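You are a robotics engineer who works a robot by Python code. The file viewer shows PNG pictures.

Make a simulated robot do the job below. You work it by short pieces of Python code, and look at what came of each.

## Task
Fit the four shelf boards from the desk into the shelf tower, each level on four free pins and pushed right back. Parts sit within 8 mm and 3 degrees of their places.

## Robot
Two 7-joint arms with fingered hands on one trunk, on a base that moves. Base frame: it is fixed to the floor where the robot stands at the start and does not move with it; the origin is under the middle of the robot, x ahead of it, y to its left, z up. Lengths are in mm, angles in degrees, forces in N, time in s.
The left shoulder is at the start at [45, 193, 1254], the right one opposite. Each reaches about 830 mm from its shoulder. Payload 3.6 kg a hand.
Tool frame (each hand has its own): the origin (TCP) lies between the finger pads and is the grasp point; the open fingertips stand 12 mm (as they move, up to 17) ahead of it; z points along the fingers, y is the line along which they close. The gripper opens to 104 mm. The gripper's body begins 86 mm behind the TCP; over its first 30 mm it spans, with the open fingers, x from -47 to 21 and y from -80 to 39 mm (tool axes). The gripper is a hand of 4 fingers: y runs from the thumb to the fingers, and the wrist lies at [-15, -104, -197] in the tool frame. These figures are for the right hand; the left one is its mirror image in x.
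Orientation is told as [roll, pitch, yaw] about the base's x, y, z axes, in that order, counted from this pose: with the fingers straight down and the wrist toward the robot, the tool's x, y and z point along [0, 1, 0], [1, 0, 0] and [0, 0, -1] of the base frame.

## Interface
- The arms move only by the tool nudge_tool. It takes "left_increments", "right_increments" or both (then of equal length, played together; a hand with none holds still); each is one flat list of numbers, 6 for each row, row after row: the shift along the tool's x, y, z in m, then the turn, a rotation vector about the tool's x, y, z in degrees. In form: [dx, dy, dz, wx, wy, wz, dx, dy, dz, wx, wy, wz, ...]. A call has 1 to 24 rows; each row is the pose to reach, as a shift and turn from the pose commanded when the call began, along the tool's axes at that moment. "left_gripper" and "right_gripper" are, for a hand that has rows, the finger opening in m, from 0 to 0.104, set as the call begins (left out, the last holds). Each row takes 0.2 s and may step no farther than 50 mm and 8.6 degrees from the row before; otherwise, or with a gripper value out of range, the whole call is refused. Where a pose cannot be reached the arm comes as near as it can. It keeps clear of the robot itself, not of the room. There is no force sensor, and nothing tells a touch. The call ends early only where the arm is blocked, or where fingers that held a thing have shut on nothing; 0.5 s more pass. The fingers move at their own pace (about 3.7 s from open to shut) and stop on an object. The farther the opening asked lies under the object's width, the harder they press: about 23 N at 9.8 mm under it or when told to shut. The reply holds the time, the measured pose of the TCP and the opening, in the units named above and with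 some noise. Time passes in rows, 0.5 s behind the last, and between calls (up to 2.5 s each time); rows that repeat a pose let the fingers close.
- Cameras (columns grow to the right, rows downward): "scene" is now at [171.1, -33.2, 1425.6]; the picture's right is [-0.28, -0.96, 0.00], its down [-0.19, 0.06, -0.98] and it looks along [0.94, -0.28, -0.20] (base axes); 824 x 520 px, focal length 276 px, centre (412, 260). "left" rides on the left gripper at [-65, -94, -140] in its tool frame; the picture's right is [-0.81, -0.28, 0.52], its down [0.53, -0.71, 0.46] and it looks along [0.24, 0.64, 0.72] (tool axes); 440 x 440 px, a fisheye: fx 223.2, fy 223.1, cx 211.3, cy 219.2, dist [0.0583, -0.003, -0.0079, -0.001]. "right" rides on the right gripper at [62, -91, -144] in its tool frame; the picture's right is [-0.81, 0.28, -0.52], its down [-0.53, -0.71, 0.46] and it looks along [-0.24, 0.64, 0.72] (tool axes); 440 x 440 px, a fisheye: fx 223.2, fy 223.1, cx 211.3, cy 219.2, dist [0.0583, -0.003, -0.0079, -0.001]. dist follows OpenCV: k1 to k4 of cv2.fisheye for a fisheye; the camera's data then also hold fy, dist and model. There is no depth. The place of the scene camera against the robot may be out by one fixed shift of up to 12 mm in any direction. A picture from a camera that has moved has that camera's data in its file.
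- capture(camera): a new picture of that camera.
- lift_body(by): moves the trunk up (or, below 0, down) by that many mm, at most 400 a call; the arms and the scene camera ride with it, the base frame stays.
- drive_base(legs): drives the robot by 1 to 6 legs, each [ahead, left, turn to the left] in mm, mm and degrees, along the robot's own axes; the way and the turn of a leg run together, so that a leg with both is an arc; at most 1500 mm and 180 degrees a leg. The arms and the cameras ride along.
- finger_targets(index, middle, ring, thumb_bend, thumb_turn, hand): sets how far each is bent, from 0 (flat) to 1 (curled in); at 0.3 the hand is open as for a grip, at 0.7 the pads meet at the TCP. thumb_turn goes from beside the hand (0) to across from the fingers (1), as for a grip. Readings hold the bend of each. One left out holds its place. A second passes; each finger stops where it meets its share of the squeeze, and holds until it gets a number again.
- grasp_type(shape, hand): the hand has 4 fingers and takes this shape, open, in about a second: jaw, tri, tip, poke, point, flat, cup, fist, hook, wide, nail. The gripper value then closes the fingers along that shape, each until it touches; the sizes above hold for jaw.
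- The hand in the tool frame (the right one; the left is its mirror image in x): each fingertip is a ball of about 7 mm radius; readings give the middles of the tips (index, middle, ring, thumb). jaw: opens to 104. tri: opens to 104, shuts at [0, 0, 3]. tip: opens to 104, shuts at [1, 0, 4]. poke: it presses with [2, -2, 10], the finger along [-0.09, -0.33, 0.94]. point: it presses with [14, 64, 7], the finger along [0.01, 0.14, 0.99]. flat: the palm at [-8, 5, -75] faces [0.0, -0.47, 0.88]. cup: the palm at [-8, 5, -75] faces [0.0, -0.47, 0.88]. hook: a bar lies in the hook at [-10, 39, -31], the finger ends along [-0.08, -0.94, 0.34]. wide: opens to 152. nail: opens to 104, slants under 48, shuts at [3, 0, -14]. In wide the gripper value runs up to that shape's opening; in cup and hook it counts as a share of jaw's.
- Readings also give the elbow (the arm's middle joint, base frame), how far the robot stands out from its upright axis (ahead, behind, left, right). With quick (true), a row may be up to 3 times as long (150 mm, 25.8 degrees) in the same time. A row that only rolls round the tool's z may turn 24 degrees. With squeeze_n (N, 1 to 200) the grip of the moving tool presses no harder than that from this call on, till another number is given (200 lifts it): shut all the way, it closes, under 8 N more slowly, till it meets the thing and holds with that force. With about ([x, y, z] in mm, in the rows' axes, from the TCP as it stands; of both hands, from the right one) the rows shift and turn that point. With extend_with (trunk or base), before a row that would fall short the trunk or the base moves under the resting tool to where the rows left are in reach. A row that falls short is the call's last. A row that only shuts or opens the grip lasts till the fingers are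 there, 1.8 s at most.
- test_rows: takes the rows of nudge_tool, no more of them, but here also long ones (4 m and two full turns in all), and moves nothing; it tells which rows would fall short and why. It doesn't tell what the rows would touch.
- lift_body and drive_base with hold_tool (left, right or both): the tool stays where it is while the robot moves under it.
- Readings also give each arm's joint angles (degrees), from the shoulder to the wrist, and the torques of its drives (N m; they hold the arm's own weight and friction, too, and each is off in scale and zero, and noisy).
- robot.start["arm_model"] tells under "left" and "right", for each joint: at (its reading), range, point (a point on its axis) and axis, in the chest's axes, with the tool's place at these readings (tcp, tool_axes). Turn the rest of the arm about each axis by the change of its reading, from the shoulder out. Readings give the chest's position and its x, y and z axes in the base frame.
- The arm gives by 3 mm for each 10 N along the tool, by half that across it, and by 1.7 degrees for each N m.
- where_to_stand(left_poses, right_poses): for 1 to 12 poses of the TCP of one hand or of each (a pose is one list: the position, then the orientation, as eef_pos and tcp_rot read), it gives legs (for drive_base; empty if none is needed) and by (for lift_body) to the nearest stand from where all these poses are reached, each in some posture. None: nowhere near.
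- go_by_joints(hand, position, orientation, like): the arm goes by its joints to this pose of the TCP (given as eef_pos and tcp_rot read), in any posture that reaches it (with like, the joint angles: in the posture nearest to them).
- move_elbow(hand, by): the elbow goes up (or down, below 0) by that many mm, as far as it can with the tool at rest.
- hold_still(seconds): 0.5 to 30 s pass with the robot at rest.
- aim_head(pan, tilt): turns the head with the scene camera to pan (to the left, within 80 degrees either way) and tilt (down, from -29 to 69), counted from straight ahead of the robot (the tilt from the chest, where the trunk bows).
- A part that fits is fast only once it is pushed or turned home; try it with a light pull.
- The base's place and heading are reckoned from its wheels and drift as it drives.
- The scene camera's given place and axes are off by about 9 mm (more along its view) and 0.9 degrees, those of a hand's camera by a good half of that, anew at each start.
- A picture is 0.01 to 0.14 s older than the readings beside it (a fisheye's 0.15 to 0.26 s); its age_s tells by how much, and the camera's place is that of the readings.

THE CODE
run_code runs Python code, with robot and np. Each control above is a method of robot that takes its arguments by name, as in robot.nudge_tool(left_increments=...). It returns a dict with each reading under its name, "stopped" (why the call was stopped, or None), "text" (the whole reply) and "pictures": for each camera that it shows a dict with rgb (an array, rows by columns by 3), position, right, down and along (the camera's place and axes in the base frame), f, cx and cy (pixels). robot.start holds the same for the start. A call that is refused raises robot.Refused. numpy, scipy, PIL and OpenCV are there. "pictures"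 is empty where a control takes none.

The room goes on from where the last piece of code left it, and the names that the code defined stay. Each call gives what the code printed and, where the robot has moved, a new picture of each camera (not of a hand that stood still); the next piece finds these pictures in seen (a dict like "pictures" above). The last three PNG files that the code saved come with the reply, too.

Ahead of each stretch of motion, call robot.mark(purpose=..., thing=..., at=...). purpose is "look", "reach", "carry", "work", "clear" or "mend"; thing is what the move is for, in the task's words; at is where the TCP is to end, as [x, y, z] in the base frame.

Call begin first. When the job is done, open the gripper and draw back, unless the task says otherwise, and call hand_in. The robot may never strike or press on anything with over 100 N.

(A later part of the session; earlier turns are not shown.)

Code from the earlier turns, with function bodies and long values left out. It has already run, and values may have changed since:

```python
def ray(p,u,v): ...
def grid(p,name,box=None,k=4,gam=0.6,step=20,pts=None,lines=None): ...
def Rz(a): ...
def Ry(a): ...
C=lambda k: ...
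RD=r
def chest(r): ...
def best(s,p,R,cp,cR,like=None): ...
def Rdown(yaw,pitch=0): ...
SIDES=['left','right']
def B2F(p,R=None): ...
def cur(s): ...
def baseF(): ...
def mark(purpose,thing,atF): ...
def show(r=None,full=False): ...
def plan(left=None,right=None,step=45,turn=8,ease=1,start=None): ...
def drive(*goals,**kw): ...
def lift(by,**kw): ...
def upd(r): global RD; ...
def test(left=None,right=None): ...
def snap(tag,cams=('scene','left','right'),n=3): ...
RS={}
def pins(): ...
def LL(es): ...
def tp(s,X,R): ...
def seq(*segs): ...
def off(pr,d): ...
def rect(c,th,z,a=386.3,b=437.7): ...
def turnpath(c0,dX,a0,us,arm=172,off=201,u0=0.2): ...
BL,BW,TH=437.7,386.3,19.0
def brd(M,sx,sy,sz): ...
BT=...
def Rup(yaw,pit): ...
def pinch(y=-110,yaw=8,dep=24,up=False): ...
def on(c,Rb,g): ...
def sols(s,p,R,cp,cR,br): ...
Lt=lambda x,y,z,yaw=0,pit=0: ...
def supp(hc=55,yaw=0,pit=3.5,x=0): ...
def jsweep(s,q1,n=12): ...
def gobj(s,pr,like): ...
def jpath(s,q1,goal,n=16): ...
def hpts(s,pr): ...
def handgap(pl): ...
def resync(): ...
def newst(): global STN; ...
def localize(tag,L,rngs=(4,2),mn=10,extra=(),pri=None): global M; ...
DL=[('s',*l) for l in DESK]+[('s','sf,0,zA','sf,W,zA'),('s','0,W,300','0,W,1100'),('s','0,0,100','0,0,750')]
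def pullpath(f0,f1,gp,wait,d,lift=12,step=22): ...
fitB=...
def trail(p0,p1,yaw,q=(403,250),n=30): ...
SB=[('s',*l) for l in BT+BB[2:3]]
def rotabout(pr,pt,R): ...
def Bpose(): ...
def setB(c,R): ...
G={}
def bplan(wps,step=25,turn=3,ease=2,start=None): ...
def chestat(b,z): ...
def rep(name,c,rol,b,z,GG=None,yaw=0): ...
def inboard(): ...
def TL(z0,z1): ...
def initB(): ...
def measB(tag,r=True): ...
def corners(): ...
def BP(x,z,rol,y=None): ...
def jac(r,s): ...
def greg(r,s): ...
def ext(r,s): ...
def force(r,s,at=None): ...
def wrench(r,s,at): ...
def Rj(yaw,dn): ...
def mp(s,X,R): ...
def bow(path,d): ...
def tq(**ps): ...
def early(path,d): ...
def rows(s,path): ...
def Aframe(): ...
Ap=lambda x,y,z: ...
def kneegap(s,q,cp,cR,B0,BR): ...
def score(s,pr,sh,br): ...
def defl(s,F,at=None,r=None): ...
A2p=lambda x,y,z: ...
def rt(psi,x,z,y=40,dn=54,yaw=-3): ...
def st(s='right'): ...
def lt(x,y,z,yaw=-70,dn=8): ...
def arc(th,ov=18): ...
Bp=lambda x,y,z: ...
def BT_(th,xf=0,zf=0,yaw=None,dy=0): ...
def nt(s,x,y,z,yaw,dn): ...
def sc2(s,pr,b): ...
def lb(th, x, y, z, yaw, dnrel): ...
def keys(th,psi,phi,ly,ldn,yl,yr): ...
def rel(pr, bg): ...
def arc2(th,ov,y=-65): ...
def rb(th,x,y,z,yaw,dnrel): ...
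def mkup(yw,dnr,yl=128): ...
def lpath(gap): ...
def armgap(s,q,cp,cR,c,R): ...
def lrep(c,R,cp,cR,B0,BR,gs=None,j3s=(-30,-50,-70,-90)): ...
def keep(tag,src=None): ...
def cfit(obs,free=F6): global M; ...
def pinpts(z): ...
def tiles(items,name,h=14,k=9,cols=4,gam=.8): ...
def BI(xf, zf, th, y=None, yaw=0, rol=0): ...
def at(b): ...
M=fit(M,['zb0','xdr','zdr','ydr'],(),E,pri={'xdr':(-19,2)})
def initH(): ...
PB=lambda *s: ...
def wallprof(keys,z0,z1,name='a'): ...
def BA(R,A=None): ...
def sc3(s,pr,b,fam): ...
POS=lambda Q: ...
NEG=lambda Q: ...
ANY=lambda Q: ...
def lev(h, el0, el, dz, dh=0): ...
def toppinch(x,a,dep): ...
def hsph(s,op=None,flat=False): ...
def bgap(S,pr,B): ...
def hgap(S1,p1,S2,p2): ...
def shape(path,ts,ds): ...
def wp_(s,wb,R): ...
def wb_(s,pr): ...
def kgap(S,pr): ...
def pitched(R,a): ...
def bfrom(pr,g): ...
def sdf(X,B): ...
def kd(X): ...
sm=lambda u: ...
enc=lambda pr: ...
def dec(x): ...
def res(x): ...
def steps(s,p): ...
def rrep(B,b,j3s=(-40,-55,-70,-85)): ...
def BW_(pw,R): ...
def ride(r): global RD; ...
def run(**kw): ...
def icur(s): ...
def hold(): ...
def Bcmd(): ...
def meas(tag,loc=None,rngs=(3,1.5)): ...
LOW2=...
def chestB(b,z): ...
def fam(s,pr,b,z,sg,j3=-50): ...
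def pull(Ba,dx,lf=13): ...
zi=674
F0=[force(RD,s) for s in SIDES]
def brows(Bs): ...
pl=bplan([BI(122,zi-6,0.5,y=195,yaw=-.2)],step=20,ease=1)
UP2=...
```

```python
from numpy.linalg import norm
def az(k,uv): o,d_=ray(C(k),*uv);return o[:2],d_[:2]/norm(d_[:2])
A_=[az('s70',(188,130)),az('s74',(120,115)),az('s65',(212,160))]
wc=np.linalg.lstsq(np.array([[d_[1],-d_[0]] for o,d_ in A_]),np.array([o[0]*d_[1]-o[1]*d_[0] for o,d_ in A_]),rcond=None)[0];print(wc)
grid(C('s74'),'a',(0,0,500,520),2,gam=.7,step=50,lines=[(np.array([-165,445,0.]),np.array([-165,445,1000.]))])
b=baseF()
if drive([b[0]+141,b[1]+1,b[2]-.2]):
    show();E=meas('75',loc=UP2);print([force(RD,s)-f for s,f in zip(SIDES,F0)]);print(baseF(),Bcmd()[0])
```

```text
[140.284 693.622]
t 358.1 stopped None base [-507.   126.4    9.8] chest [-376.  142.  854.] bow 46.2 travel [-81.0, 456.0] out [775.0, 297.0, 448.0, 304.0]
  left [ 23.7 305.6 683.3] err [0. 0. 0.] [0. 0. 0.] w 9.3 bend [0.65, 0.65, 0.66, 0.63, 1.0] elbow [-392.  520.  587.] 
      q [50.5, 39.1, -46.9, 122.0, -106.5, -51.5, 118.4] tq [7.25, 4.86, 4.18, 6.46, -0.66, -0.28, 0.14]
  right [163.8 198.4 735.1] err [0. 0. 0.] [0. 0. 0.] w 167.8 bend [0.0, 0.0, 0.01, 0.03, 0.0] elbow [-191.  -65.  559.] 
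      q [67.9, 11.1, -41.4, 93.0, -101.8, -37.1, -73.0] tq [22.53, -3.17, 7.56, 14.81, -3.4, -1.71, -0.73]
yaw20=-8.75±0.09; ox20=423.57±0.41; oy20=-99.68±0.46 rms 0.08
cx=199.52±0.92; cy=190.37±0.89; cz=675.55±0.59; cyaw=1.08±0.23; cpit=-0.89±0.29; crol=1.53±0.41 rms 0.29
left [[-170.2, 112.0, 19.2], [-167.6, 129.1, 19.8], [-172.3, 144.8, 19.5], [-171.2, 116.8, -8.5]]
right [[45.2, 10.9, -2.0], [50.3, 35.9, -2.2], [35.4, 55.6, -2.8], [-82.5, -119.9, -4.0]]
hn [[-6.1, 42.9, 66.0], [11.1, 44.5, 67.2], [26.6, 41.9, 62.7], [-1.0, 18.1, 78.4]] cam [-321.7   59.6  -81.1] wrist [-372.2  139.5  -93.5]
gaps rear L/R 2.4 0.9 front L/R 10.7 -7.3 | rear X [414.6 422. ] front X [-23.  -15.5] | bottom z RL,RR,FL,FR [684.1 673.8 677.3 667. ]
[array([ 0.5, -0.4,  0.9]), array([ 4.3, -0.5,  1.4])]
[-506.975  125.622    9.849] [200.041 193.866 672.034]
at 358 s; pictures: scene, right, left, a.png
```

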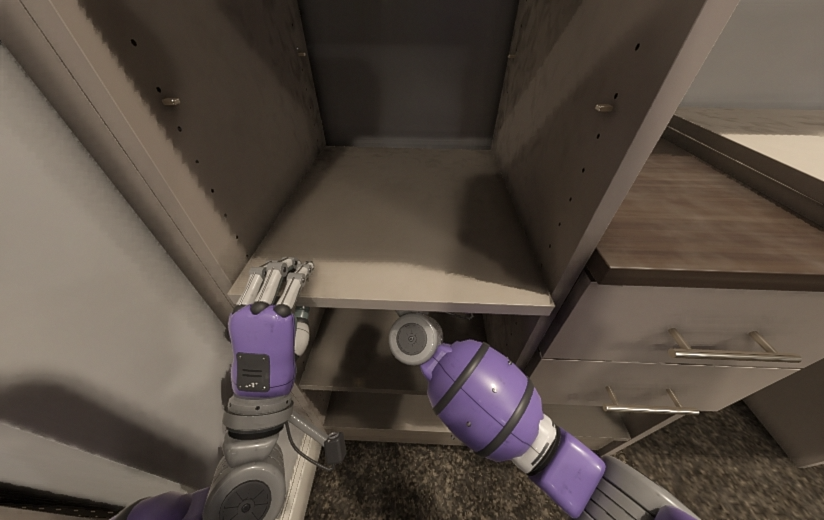

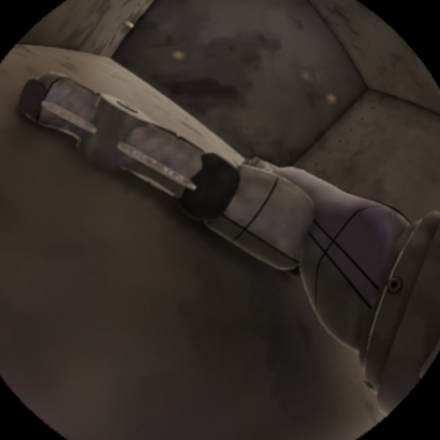

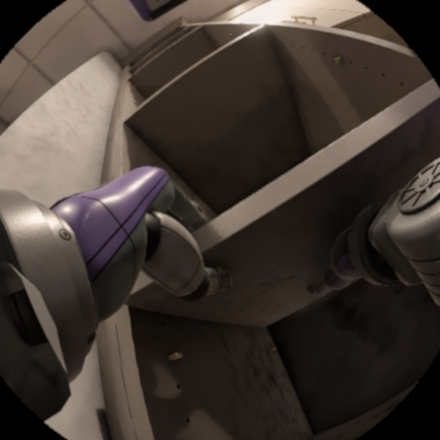

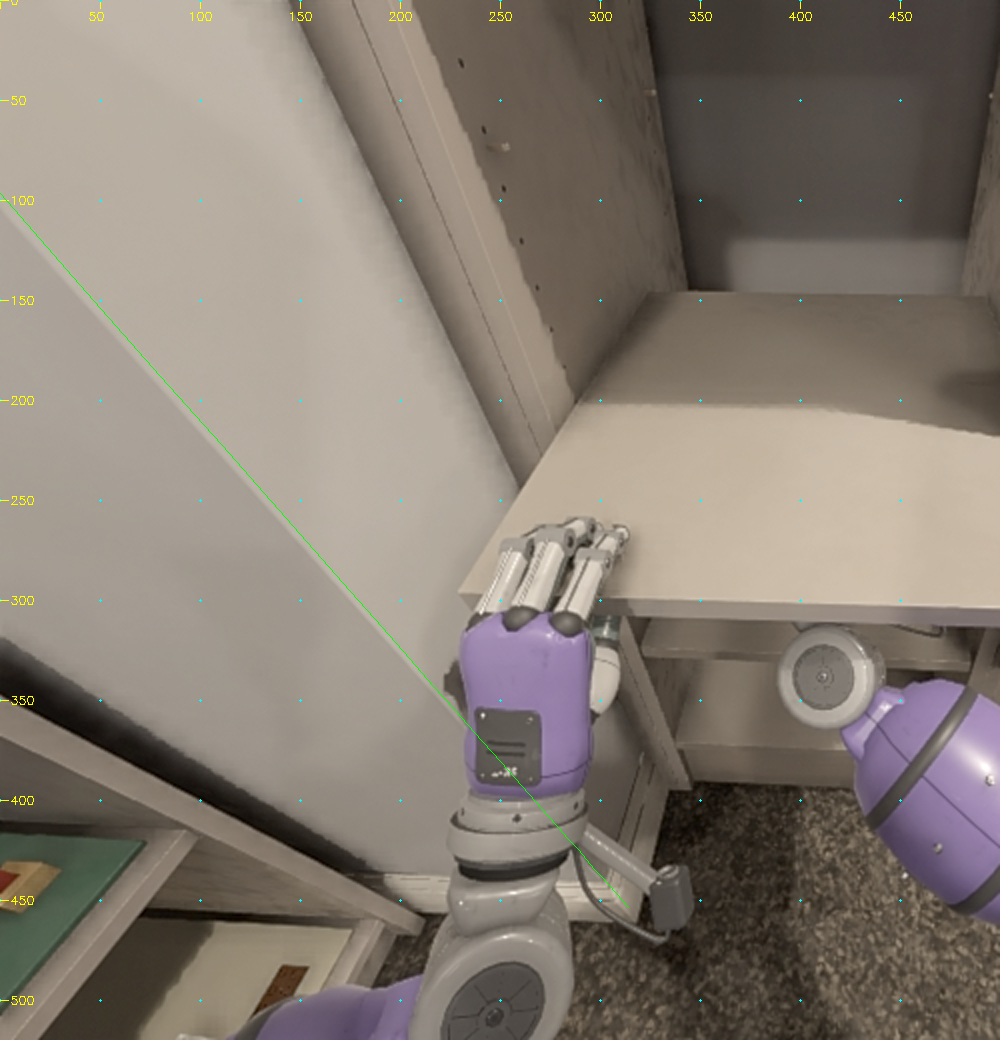

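```python
li=icur('left');ri=icur('right');print(li[0],ri[0])
l1=(np.r_[li[0][:2]+[2,0],638.5],Ry(-.5)@li[1])
p1=plan(left=[l1],right=[off(ri,[2,0,-54])],step=9,ease=1,start=dict(left=li,right=ri))
p2=plan(left=[l1],right=[off(ri,[-6,0,-90])],step=15,ease=0,start={s:p1[s][-1] for s in SIDES})
pl={s:p1[s]+p2[s] for s in SIDES};print(len(pl['left']))
if tq(**pl)=='ok' and run(**pl):
    show(full=True);print([force(RD,s) for s in SIDES]);snap('76')
    grid(C('l76'),'a',(100,180,440,440),3,gam=.5,step=50);grid(C('r76'),'b',(0,0,440,260),3,gam=.5,step=50)
```

```text
[ 23.617 304.584 683.195] [162.441 197.025 732.138]
11
t 361.6 stopped None base [-506.9  122.3   10. ] chest [-378.  142.  855.] bow 46.1 travel [-81.0, 456.0] out [766.0, 298.0, 442.0, 308.0]
  left [ 24.9 304.7 640.7] err [-0.7  0.1  2.2] [ 0.1  0.1 -0.1] w 8.8 bend [0.65, 0.65, 0.66, 0.63, 1.0] elbow [-390.  512.  581.] 
      q [50.6, 37.9, -50.1, 113.9, -112.8, -56.2, 125.7] tq [8.7, 4.69, 5.35, 7.34, -0.96, -0.81, 0.07]
      tips [[-5.3, 11.8, 4.8], [11.1, 12.8, 5.3], [28.5, 13.0, -1.1], [-1.0, -15.8, 2.7]] 
      F [[29.6, 299.1, 652.4], [30.5, 315.5, 653.6], [24.5, 333.1, 654.1], [27.5, 303.9, 624.9]]
  right [157.3 196.7 639.3] err [ 0.9 -0.3 -2.8] [-0.1 -0.1 -0.2] w 168.4 bend [0.0, 0.01, 0.0, 0.03, 0.0] elbow [-196.  -63.  559.] 
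      q [67.6, 11.2, -49.4, 77.1, -112.9, -49.5, -55.5] tq [11.2, -1.39, 2.8, 6.13, -0.53, -0.54, -0.17]
      tips [[11.8, 98.8, -28.0], [-10.7, 106.1, -18.3], [-33.2, 96.8, -23.7], [106.8, -45.2, -88.8]] 
      F [[237.4, 200.9, 574.1], [242.0, 225.7, 578.5], [226.1, 244.7, 576.0], [109.7, 70.3, 583.6]]
  ! left joints allow a turn about the tool's z of [160.0, -120.0]
  ! right joints allow a turn about the tool's z of [100.0, -60.0]
[array([ 0.7, -0.5,  3.9]), array([-0.9, -1.1,  0.6])]
at 362 s; pictures: scene, right, left, a.png, b.png
```

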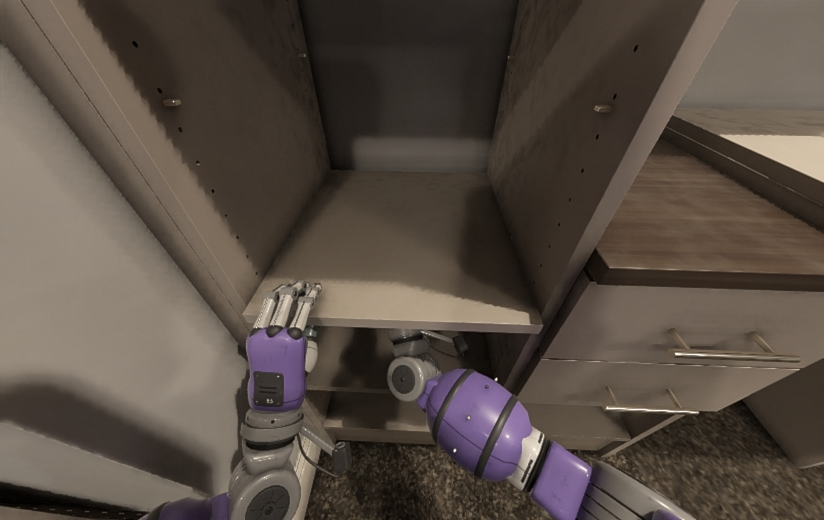

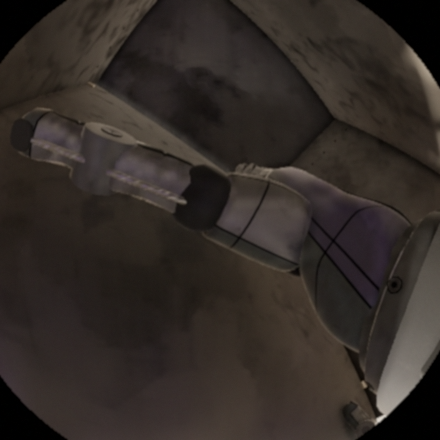

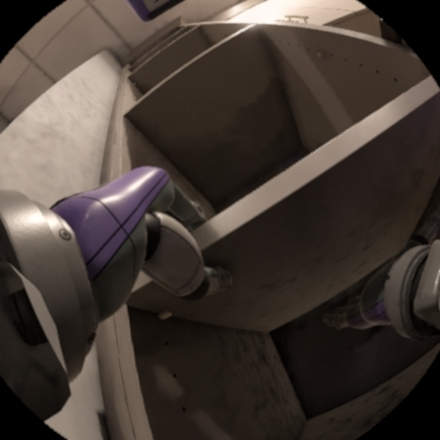

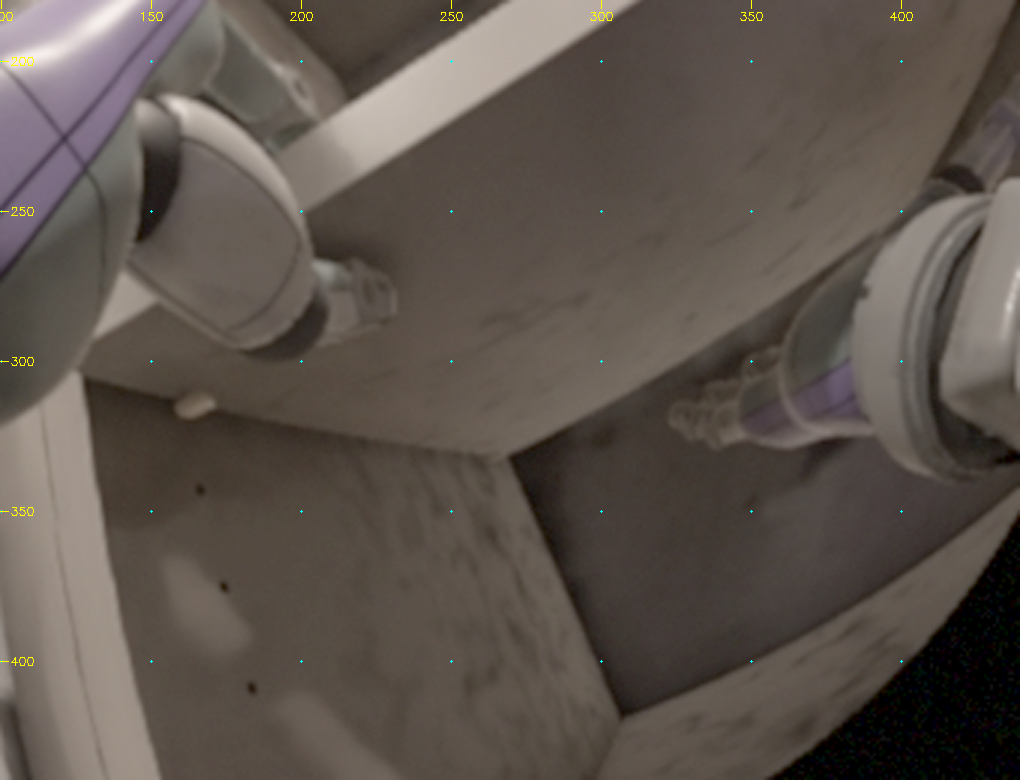

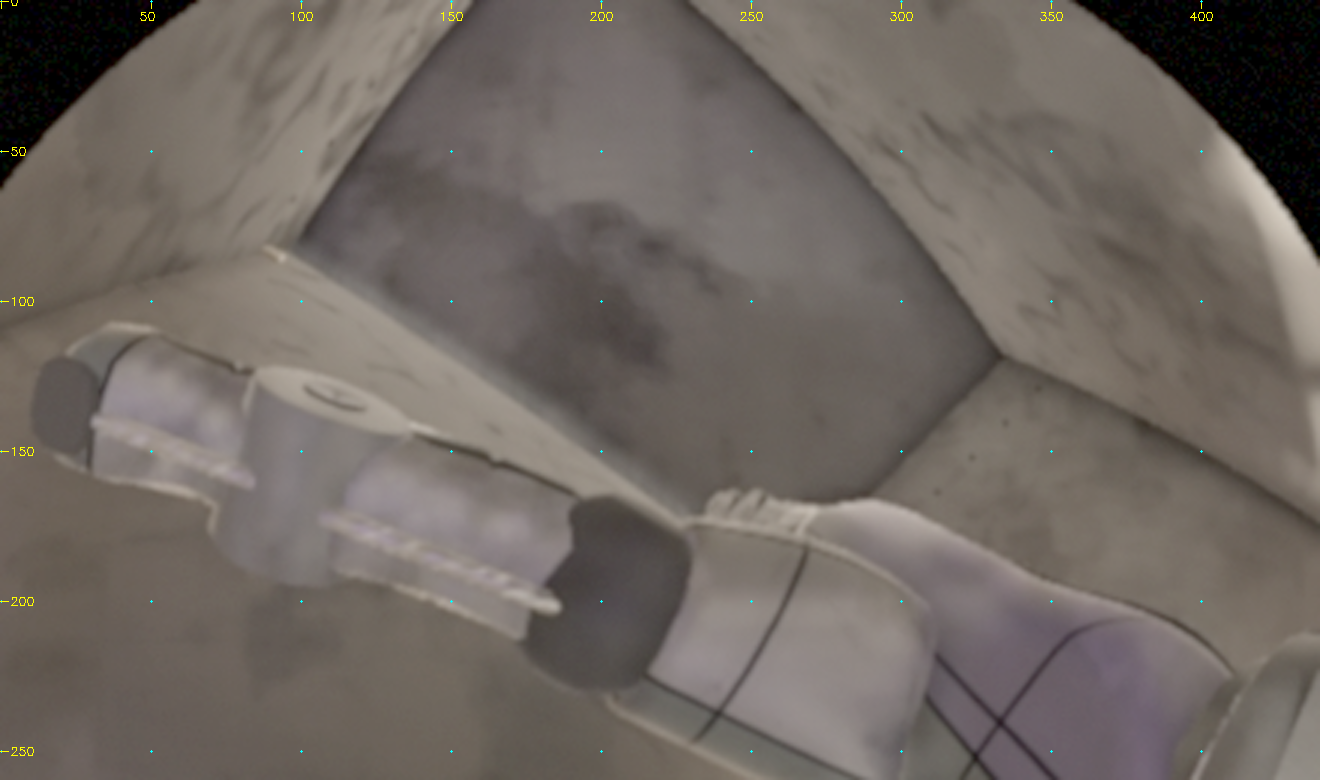

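```python
lc=cur('left');x0=B2F(RD['left_eef_pos'])[0]
pl=plan(left=[off(lc,[29,0,-1.5])],step=7,ease=1)
mark('work','shelf board 2',pl['left'][-1][0]-[7,0,0])
if tq(**pl)=='ok' and run(**pl):
    show(full=True);print(B2F(RD['left_eef_pos'])[0]-x0,[force(RD,s) for s in SIDES]);snap('77')
    grid(C('s77'),'a',(220,130,580,380),3,gam=.6,step=50);grid(C('r77'),'b',(0,0,440,260),3,gam=.5,step=50);grid(C('l77'),'c',(100,180,440,440),3,gam=.5,step=50)
```

```text
t 363.1 stopped None base [-507.   122.3   10. ] chest [-379.  143.  855.] bow 46.0 travel [-81.0, 456.0] out [765.0, 298.0, 431.0, 308.0]
  left [ 46.8 304.1 639.4] err [-7.8 -0.4  2.4] [ 0.  -0.1 -0. ] w 9.8 bend [0.65, 0.65, 0.66, 0.63, 1.0] elbow [-374.  503.  577.] 
      q [53.8, 35.6, -50.0, 110.0, -112.4, -54.9, 127.1] tq [12.28, 2.8, 6.31, 5.23, 0.33, 0.5, -0.01]
      tips [[-5.0, 12.9, 5.3], [11.1, 12.8, 5.3], [28.5, 13.0, -1.1], [1.3, -15.9, 3.6]] 
      F [[52.0, 298.9, 652.2], [52.4, 315.0, 652.3], [46.3, 332.5, 652.7], [50.4, 305.6, 623.5]]
  right [155.1 198.2 639.8] err [-1.3  1.1 -2.3] [-0.1 -0.1 -0.2] w 167.3 bend [0.0, 0.0, 0.0, 0.03, 0.0] elbow [-196.  -63.  559.] 
      q [67.6, 11.2, -49.4, 77.1, -112.9, -49.5, -55.5] tq [10.93, -1.63, 2.77, 5.92, -0.57, -0.53, -0.12]
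      tips [[12.7, 96.6, -25.5], [-10.7, 106.1, -18.3], [-33.2, 96.8, -23.7], [106.8, -45.2, -88.8]] 
      F [[234.4, 201.5, 577.8], [239.8, 227.2, 579.0], [223.8, 246.2, 576.5], [107.4, 71.8, 584.1]]
  ! left joints allow a turn about the tool's z of [160.0, -120.0]
21.941882273098884 [array([17.1, -2.3,  2.2]), array([-1.3, -1.1,  0.3])]
at 363 s; pictures: scene, left, a.png, b.png, c.png
```

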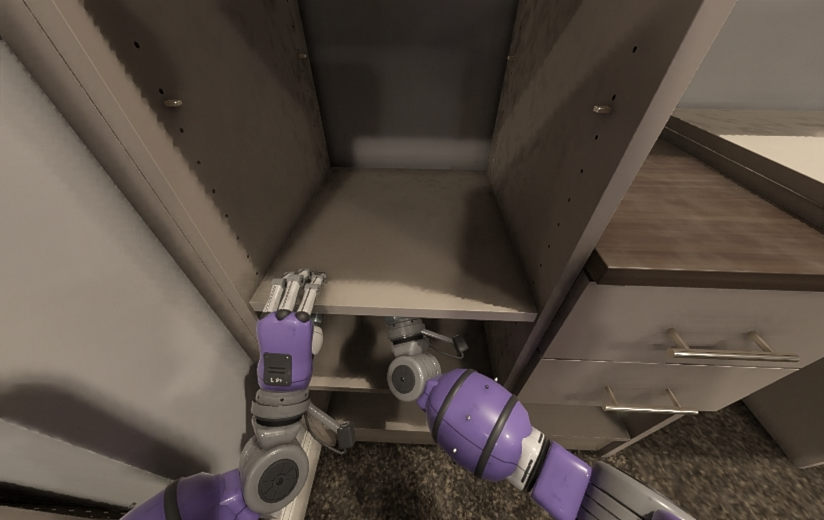

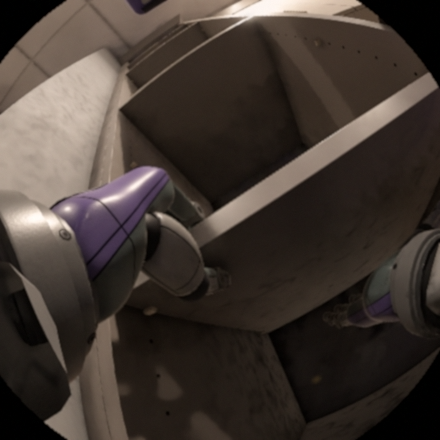

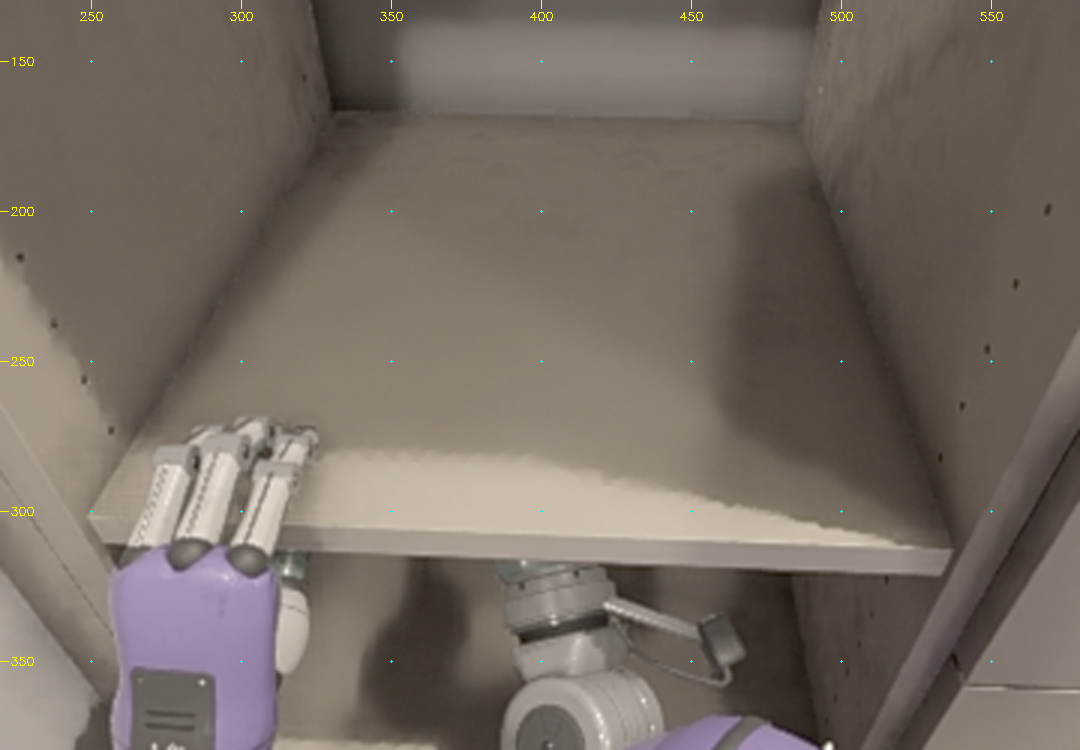

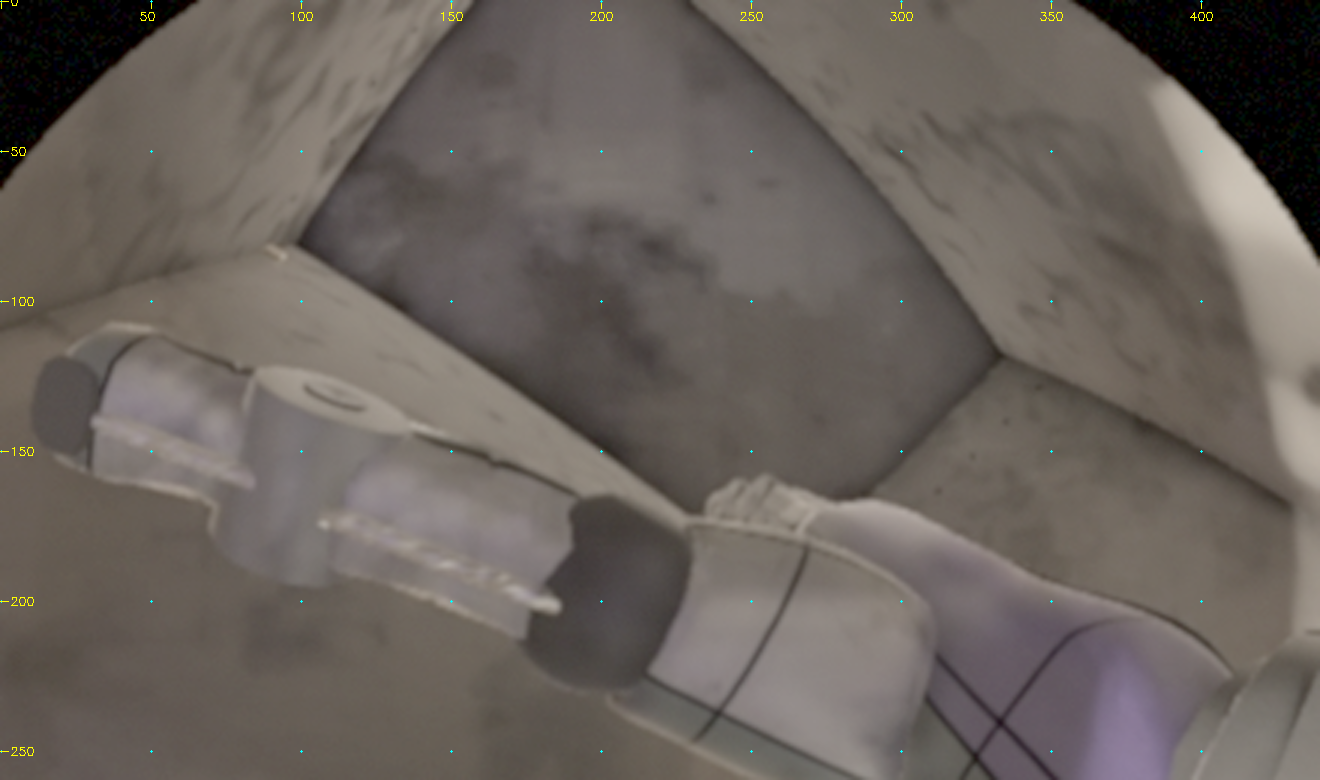

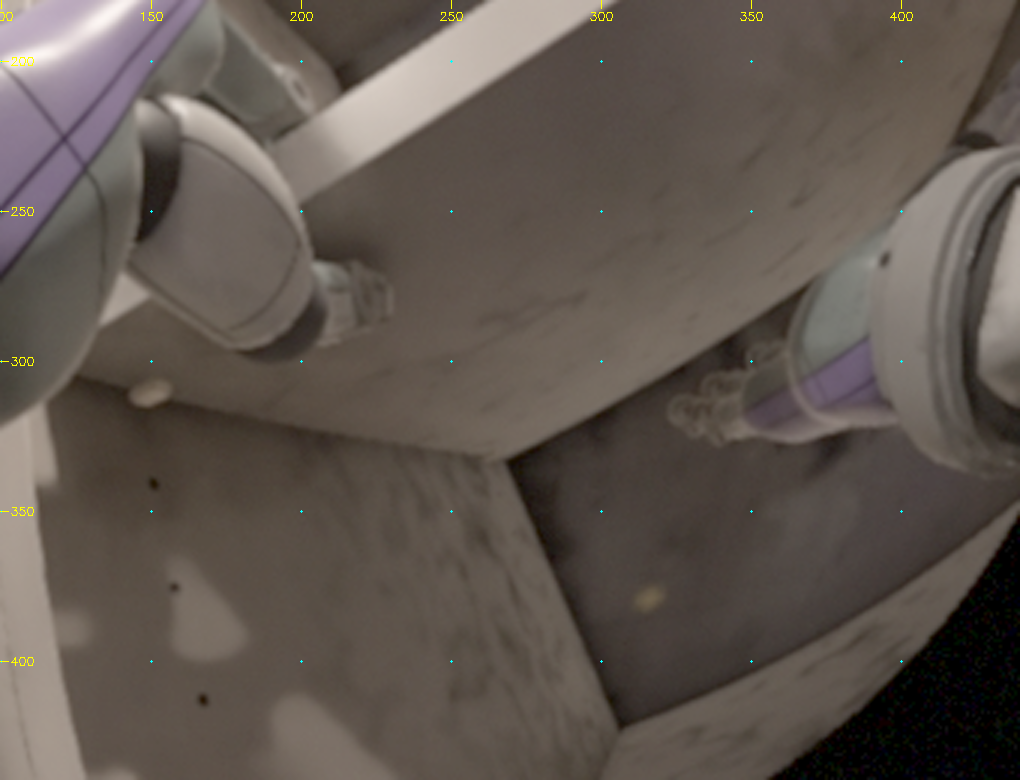

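```python
l0=(B2F(RD['left_eef_pos'])+[1,0,-1.5],cur('left')[1])
mark('clear','shelf board 2',l0[0]+[-300,0,0])
run(left=[l0]*4,lg=44);print(RD['t'],RD['left_width'])
if RD['left_width']>31:
    b=baseF()
    if drive([b[0]-300,b[1],b[2]]):
        show();newst();snap('78');E=localize('78',LOW2,rngs=(3,2,1.5))
        setB(np.array([223,194,627.]),np.eye(3));E2=fitB('78',[SB[0],SB[2],SB[4]],free=('cx','cz','cyaw'),rngs=(3,1.5));corners()
        grid(C('s78'),'a',(270,100,570,330),4,gam=.7,step=50)
        c0=[M['bx'],M['by'],773.];T0=turnpath(c0,75,M['byaw'],[0])[0]
        mark('reach','last two shelf boards',T0['right'][0])
        lift(365);show()
for k in ('8','9','11','12'): print(k,RS[k]['left_joint angles'],RS[k]['right_joint angles'],RS[k]['left_bend'],RS[k]['right_bend'])
```

```text
364.4 42.3
t 366.6 stopped None base [-810.6  120.8   10.2] chest [-682.  143.  854.] bow 46.0 travel [-81.0, 456.0] out [766.0, 298.0, 431.0, 308.0]
  left [-256.8  305.5  639. ] err [0. 0. 0.] [0. 0. 0.] w 44.4 bend [0.53, 0.53, 0.54, 0.52, 1.0] elbow [-674.  503.  578.] 
      q [53.7, 35.6, -50.1, 110.0, -112.5, -55.0, 127.0] tq [8.24, 4.46, 4.35, 6.17, -0.46, -0.48, -0.05]
  right [-146.9  199.9  639. ] err [0. 0. 0.] [0. 0. 0.] w 167.3 bend [0.0, 0.0, 0.0, 0.03, 0.0] elbow [-498.  -60.  558.] 
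      q [67.6, 11.2, -49.4, 77.2, -112.9, -49.5, -55.5] tq [11.05, -0.69, 2.91, 5.75, -0.58, -0.61, -0.1]
yaw21=-8.68±0.08; ox21=427.98±0.72; oy21=-99.63±0.44 rms 0.43
s78 0,W,520 | 0,W,850 20 -0.45 0.52
cx=215.04±3.71; cz=629.83±1.97; cyaw=-0.23±0.42 rms 0.16
gaps rear L/R 3.7 -0.0 front L/R 1.9 1.7 | rear X [434.7 433.1] front X [-3.  -4.6] | bottom z RL,RR,FL,FR [629.8 629.8 629.8 629.8]
t 371.7 stopped None base [-815.3  121.     9.8] chest [-776.  127. 1224.] bow 23.8 travel [-446.0, 91.0] out [766.0, 260.0, 412.0, 265.0]
  left [-261.7  305.4 1002.4] err [0. 0. 0.] [0. 0. 0.] w 44.4 bend [0.53, 0.53, 0.54, 0.52, 1.0] elbow [-695.  480.  966.] 
      q [46.8, 31.2, -55.8, 91.8, -109.3, -56.4, 135.5] tq [11.85, 4.66, 5.64, 5.87, -0.33, -0.51, -0.04]
  right [-152.8  199.7 1003. ] err [0. 0. 0.] [0. 0. 0.] w 167.4 bend [0.0, 0.0, 0.0, 0.03, 0.0] elbow [-521.  -16.  984.] 
      q [63.0, 3.4, -57.5, 45.1, -112.5, -56.0, -38.1] tq [14.93, -2.04, 3.27, 4.63, -0.37, -0.65, -0.17]
8 [9.6, 42.7, -35.3, 135.6, 3.8, -85.1, 59.4] [22.0, 38.6, -11.5, 128.1, 31.8, -85.2, 20.0] [0.3, 0.3, 0.3, 0.03, 0.0] [0.3, 0.3, 0.3, 0.06, 0.0]
9 [7.6, 45.4, -38.7, 134.2, -4.8, -71.0, 55.8] [70.6, 12.5, -21.8, 31.6, 25.7, -43.7, -1.3] [0.3, 0.3, 0.3, 0.03, 0.0] [0.3, 0.3, 0.3, 0.05, 0.0]
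11 [62.2, 28.6, -45.0, 61.1, 45.5, -47.5, 2.2] [-20.2, 45.2, -0.1, 134.6, 32.8, -52.4, 0.1] [0.3, 0.3, 0.3, 0.03, 0.0] [0.33, 0.3, 0.3, 0.04, 0.0]
12 [72.8, 5.4, -61.9, 59.2, 28.9, -68.4, 43.9] [-24.0, 49.5, 3.7, 132.4, 38.8, -47.7, -2.6] [0.32, 0.32, 0.3, 0.02, 0.0] [0.32, 0.3, 0.3, 0.04, 0.0]
at 372 s; pictures: scene, right, left, a.png
```

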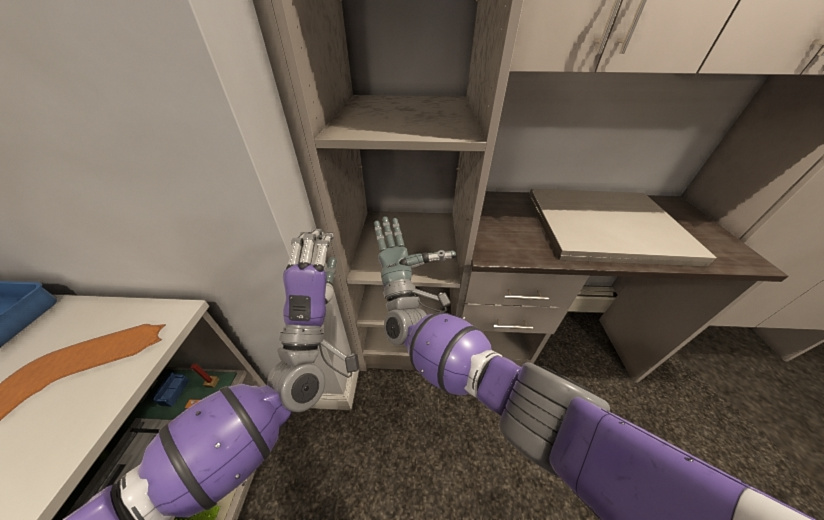

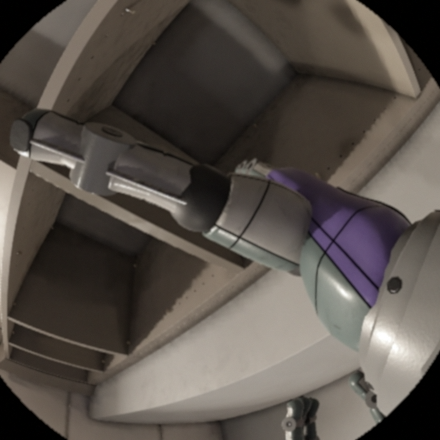

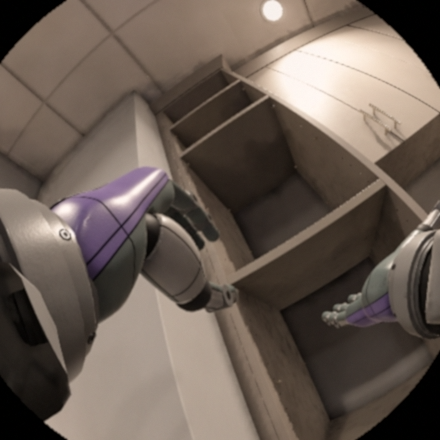

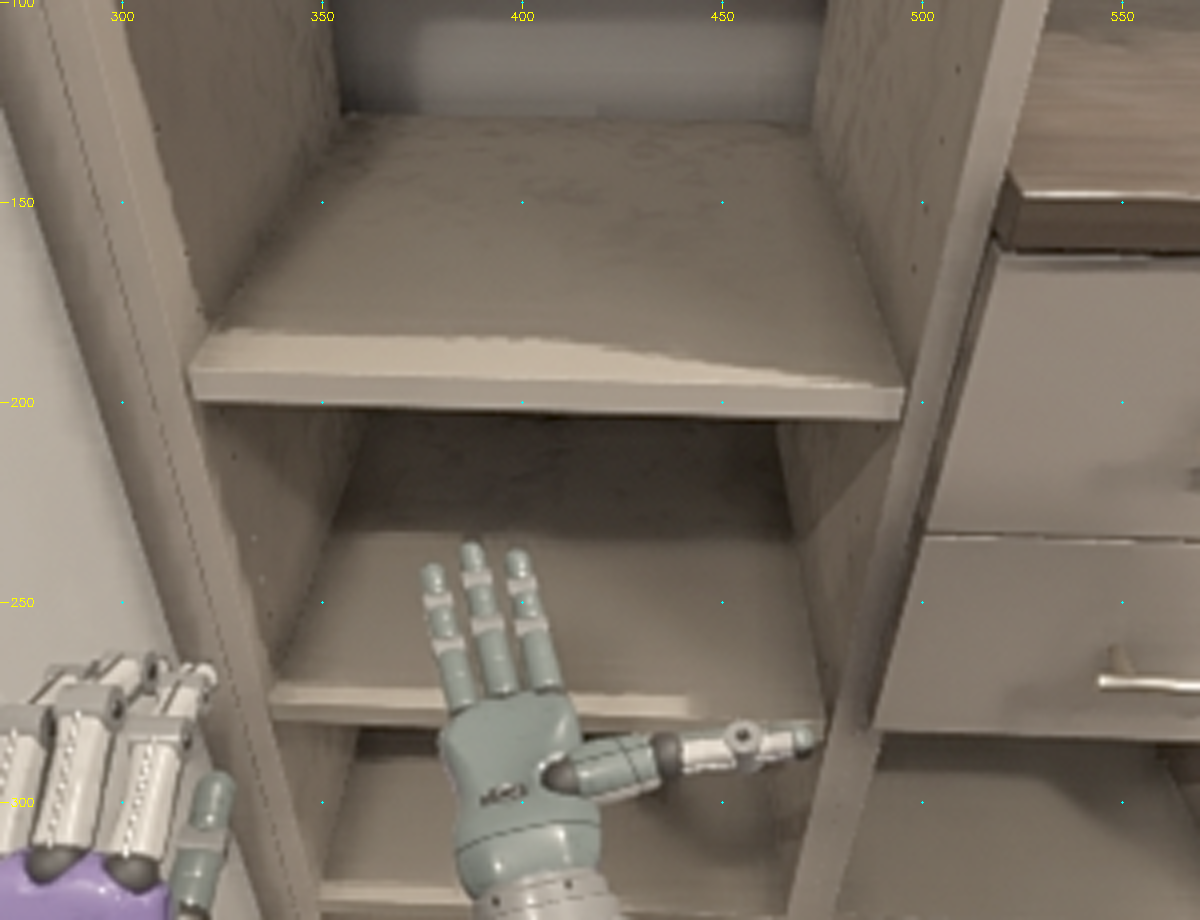

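```python
BT_=np.array([-353,-507,4.6]);cp,cR=B2F(*chest(RD))
rl=rel(off(T0['left'],[-35,0,32]),BT_);rr=rel((np.array([60,-680,868.]),Rdown(10,5)),BT_)
qL=best('left',*rl,cp,cR,like=np.array(RS['8']['left_joint angles']))[0];qR=best('right',*rr,cp,cR,like=np.array(RS['8']['right_joint angles']))[0];print(qL,qR)
pl=plan(left=jpath('left',qL,rl),right=jpath('right',qR,rr),turn=8.4,ease=0)
print(len(pl['left']),handgap(pl),[round(max(hpts(s,a)[:,0].max() for a in pl[s])) for s in SIDES],[round(max(hpts(s,a)[:,1].max() for a in pl[s])) for s in SIDES],tq(**pl))
if min(handgap(pl))>60 and tq(**pl)=='ok' and max(hpts('right',a)[:,0].max() for a in pl['right'])<-30:
    if run(**pl):
        for s in SIDES: upd(robot.finger_targets(index=0.3,middle=0.3,ring=0.3,thumb_bend=0.0,thumb_turn=0.0,hand=s))
        show(full=True)
```

```text
[  7.  50. -39. 145.  -9. -76.  60.] [ 24.  35. -12. 133.  24. -90.  27.]
23 [138, 145, 154, 162, 171, 181, 191, 202, 213, 224, 236, 248, 261, 273, 285, 294, 293, 292, 291, 290, 289, 282, 265] [-263, -64] [426, 229] [('left', 22, 'joint 4 at its end (1 is at the shoulder); short by 10.0 mm and 2.0 degrees')]
at 372 s; pictures: scene
```

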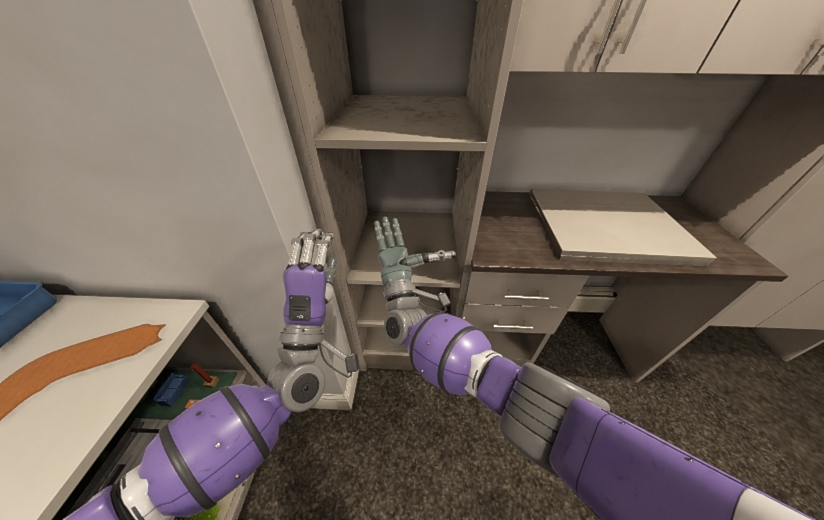

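```python
BT_=np.array([-366,-507,4.6])
rl=rel(tp('left',[-24,-335,795],Rdown(4,8)),BT_);rr=rel((np.array([60,-680,868.]),Rdown(10,5)),BT_)
qL=best('left',*rl,cp,cR,like=np.array(RS['8']['left_joint angles']))[0];qR=best('right',*rr,cp,cR,like=np.array(RS['8']['right_joint angles']))[0];print(qL,qR)
for t in turnpath(c0,75,M['byaw'],[0,.2,.5,.8,1]): print([best(s,*rel(t[s],BT_),cp,cR,like=np.array(RS['8'][s+'_joint angles']))[0] for s in SIDES])
pl=plan(left=jpath('left',qL,rl),right=jpath('right',qR,rr),turn=8.4,ease=0)
print(len(pl['left']),min(handgap(pl)),tq(**pl))
if min(handgap(pl))>60 and tq(**pl)=='ok' and max(hpts('right',a)[:,0].max() for a in pl['right'])<-30:
    if run(**pl):
        for s in SIDES: upd(robot.finger_targets(index=0.3,middle=0.3,ring=0.3,thumb_bend=0.0,thumb_turn=0.0,hand=s))
        show(full=True)
```

```text
[ 17.  44. -37. 140.   6. -85.  54.] [ 26.  35. -13. 131.  25. -89.  26.]
[array([ 13.,  44., -38., 133.,  -4., -71.,  54.]), array([ 73.,  17., -31.,  40.,  31., -45.,   5.])]
[array([ 15.,  54., -32., 128.,   9., -60.,  51.]), array([ 48.,  27., -13.,  76.,  32., -58.,  -3.])]
[array([ 33.,  57., -36., 110.,  30., -49.,  35.]), array([ 29.,  40.,  -8., 102.,  41., -74.,  -2.])]
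[array([ 50.,  40., -34.,  84.,  41., -52.,   9.]), array([  1.,  63., -12., 126.,  39., -50.,  16.])]
[array([ 62.,  27., -36.,  65.,  42., -51.,  -2.]), array([-15.,  60., -10., 136.,  25., -44.,  18.])]
23 136 ok
t 380.0 stopped None base [-815.3  121.     9.8] chest [-776.  127. 1224.] bow 23.7 travel [-446.0, 91.0] out [502.0, 260.0, 479.0, 329.0]
  left [-546.2  320.9  809.3] err [ 0.9 -0.1  2.8] [ 0.1  0.2 -0. ] w 137.0 bend [0.3, 0.3, 0.3, 0.06, 0.41] elbow [-828.  530.  984.] 
      q [19.1, 45.8, -39.3, 140.1, 6.8, -85.8, 55.8] tq [4.98, 6.48, 3.61, 5.8, -0.44, 0.35, -0.02]
      tips [[-5.2, 60.0, 2.9], [11.0, 58.3, 4.1], [27.2, 60.3, 0.2], [-79.8, -68.6, -35.4]] 
      F [[-487.1, 325.2, 797.9], [-491.5, 340.9, 796.9], [-491.6, 357.3, 800.5], [-595.5, 232.0, 854.0]]
  right [-373.9  -13.4  869.2] err [ 1.5 -0.6  1.2] [ 0.  -0.1  0. ] w 164.5 bend [0.15, 0.24, 0.29, 0.02, 0.0] elbow [-681. -131.  913.] 
      q [24.2, 14.4, 0.2, 130.3, 15.1, -97.4, 5.0] tq [6.73, 2.87, 1.57, 5.48, 0.09, 0.57, 0.01]
      tips [[6.7, 80.2, -8.9], [-11.1, 68.6, 4.2], [-28.0, 60.1, 0.2], [106.9, -46.4, -88.9]] 
      F [[-297.8, 14.1, 871.2], [-305.4, -6.4, 859.2], [-308.8, -24.8, 863.9], [-439.2, 79.6, 961.7]]
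at 380 s; pictures: scene, right, left
```

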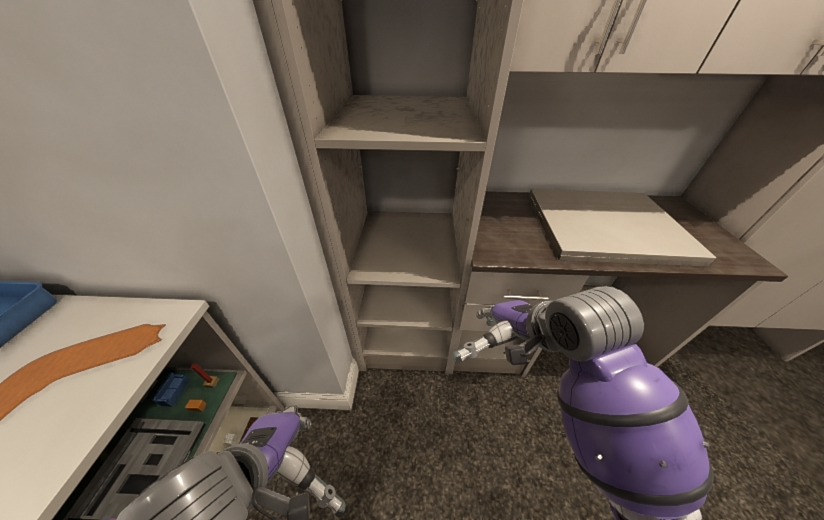

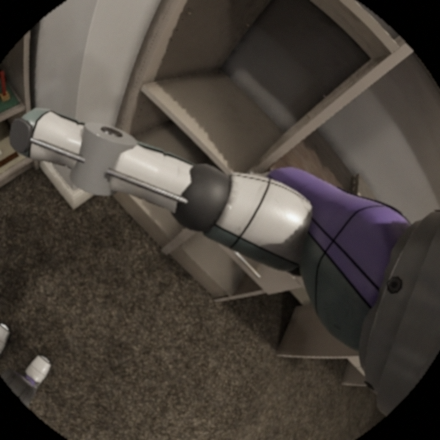

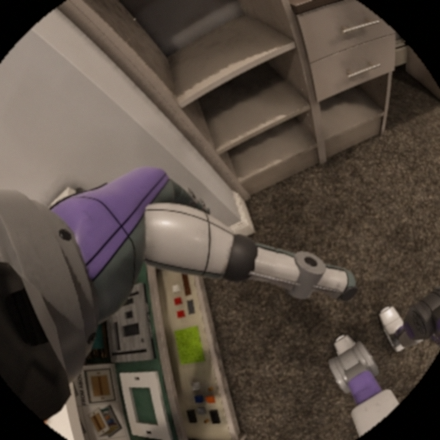

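```python
if drive(BT_):
    show(full=True);newst();snap('79');E=localize('79',DL[:6],rngs=(8,4,2))
    setB(np.array([M['bx'],M['by'],779.]),Rz(90+M['byaw']));E=fitB('79',SB[:4],rngs=(5,3,1.5))
    grid(C('s79'),'a',k=2,gam=.7,step=50,lines=LL(BT)+LL([l[1:] for l in DL]))
```

```text
t 386.2 stopped None base [-364.7 -509.9    4.8] chest [-320. -508. 1224.] bow 23.7 travel [-446.0, 90.0] out [493.0, 260.0, 478.0, 329.0]
  left [ -72.1 -335.8  808. ] err [0. 0. 0.] [0. 0. 0.] w 156.6 bend [0.3, 0.3, 0.3, 0.04, 0.0] elbow [-332. -104.  985.] 
      q [19.2, 45.7, -39.3, 140.1, 6.8, -85.8, 55.8] tq [4.48, 6.62, 3.75, 5.76, -0.5, 0.39, -0.03]
      tips [[-5.2, 60.0, 2.9], [11.0, 58.3, 4.1], [27.2, 60.3, 0.2], [-107.4, -45.1, -88.8]] 
      F [[-12.9, -336.9, 796.6], [-15.9, -320.9, 795.6], [-14.5, -304.5, 799.2], [-96.6, -445.2, 902.3]]
  right [  67.7 -684.   868.6] err [0. 0. 0.] [0. 0. 0.] w 157.0 bend [0.31, 0.3, 0.3, 0.02, 0.0] elbow [-250. -770.  914.] 
      q [24.2, 14.4, 0.2, 130.3, 15.1, -97.3, 5.1] tq [6.53, 2.68, 1.78, 5.41, 0.03, 0.56, 0.02]
      tips [[5.5, 58.4, 2.5], [-11.0, 59.4, 4.2], [-28.0, 60.1, 0.2], [106.9, -46.4, -88.9]] 
      F [[123.9, -668.6, 861.0], [127.5, -684.7, 859.3], [131.5, -701.3, 863.2], [11.4, -585.1, 961.0]]
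yaw22=-8.77±0.08; ox22=424.62±0.62; oy22=-97.68±0.77 rms 0.22
cx=197.84±0.45; cy=-507.61±0.45; cyaw=88.37±0.16 rms 0.12
at 386 s; pictures: scene, right, left, a.png
```

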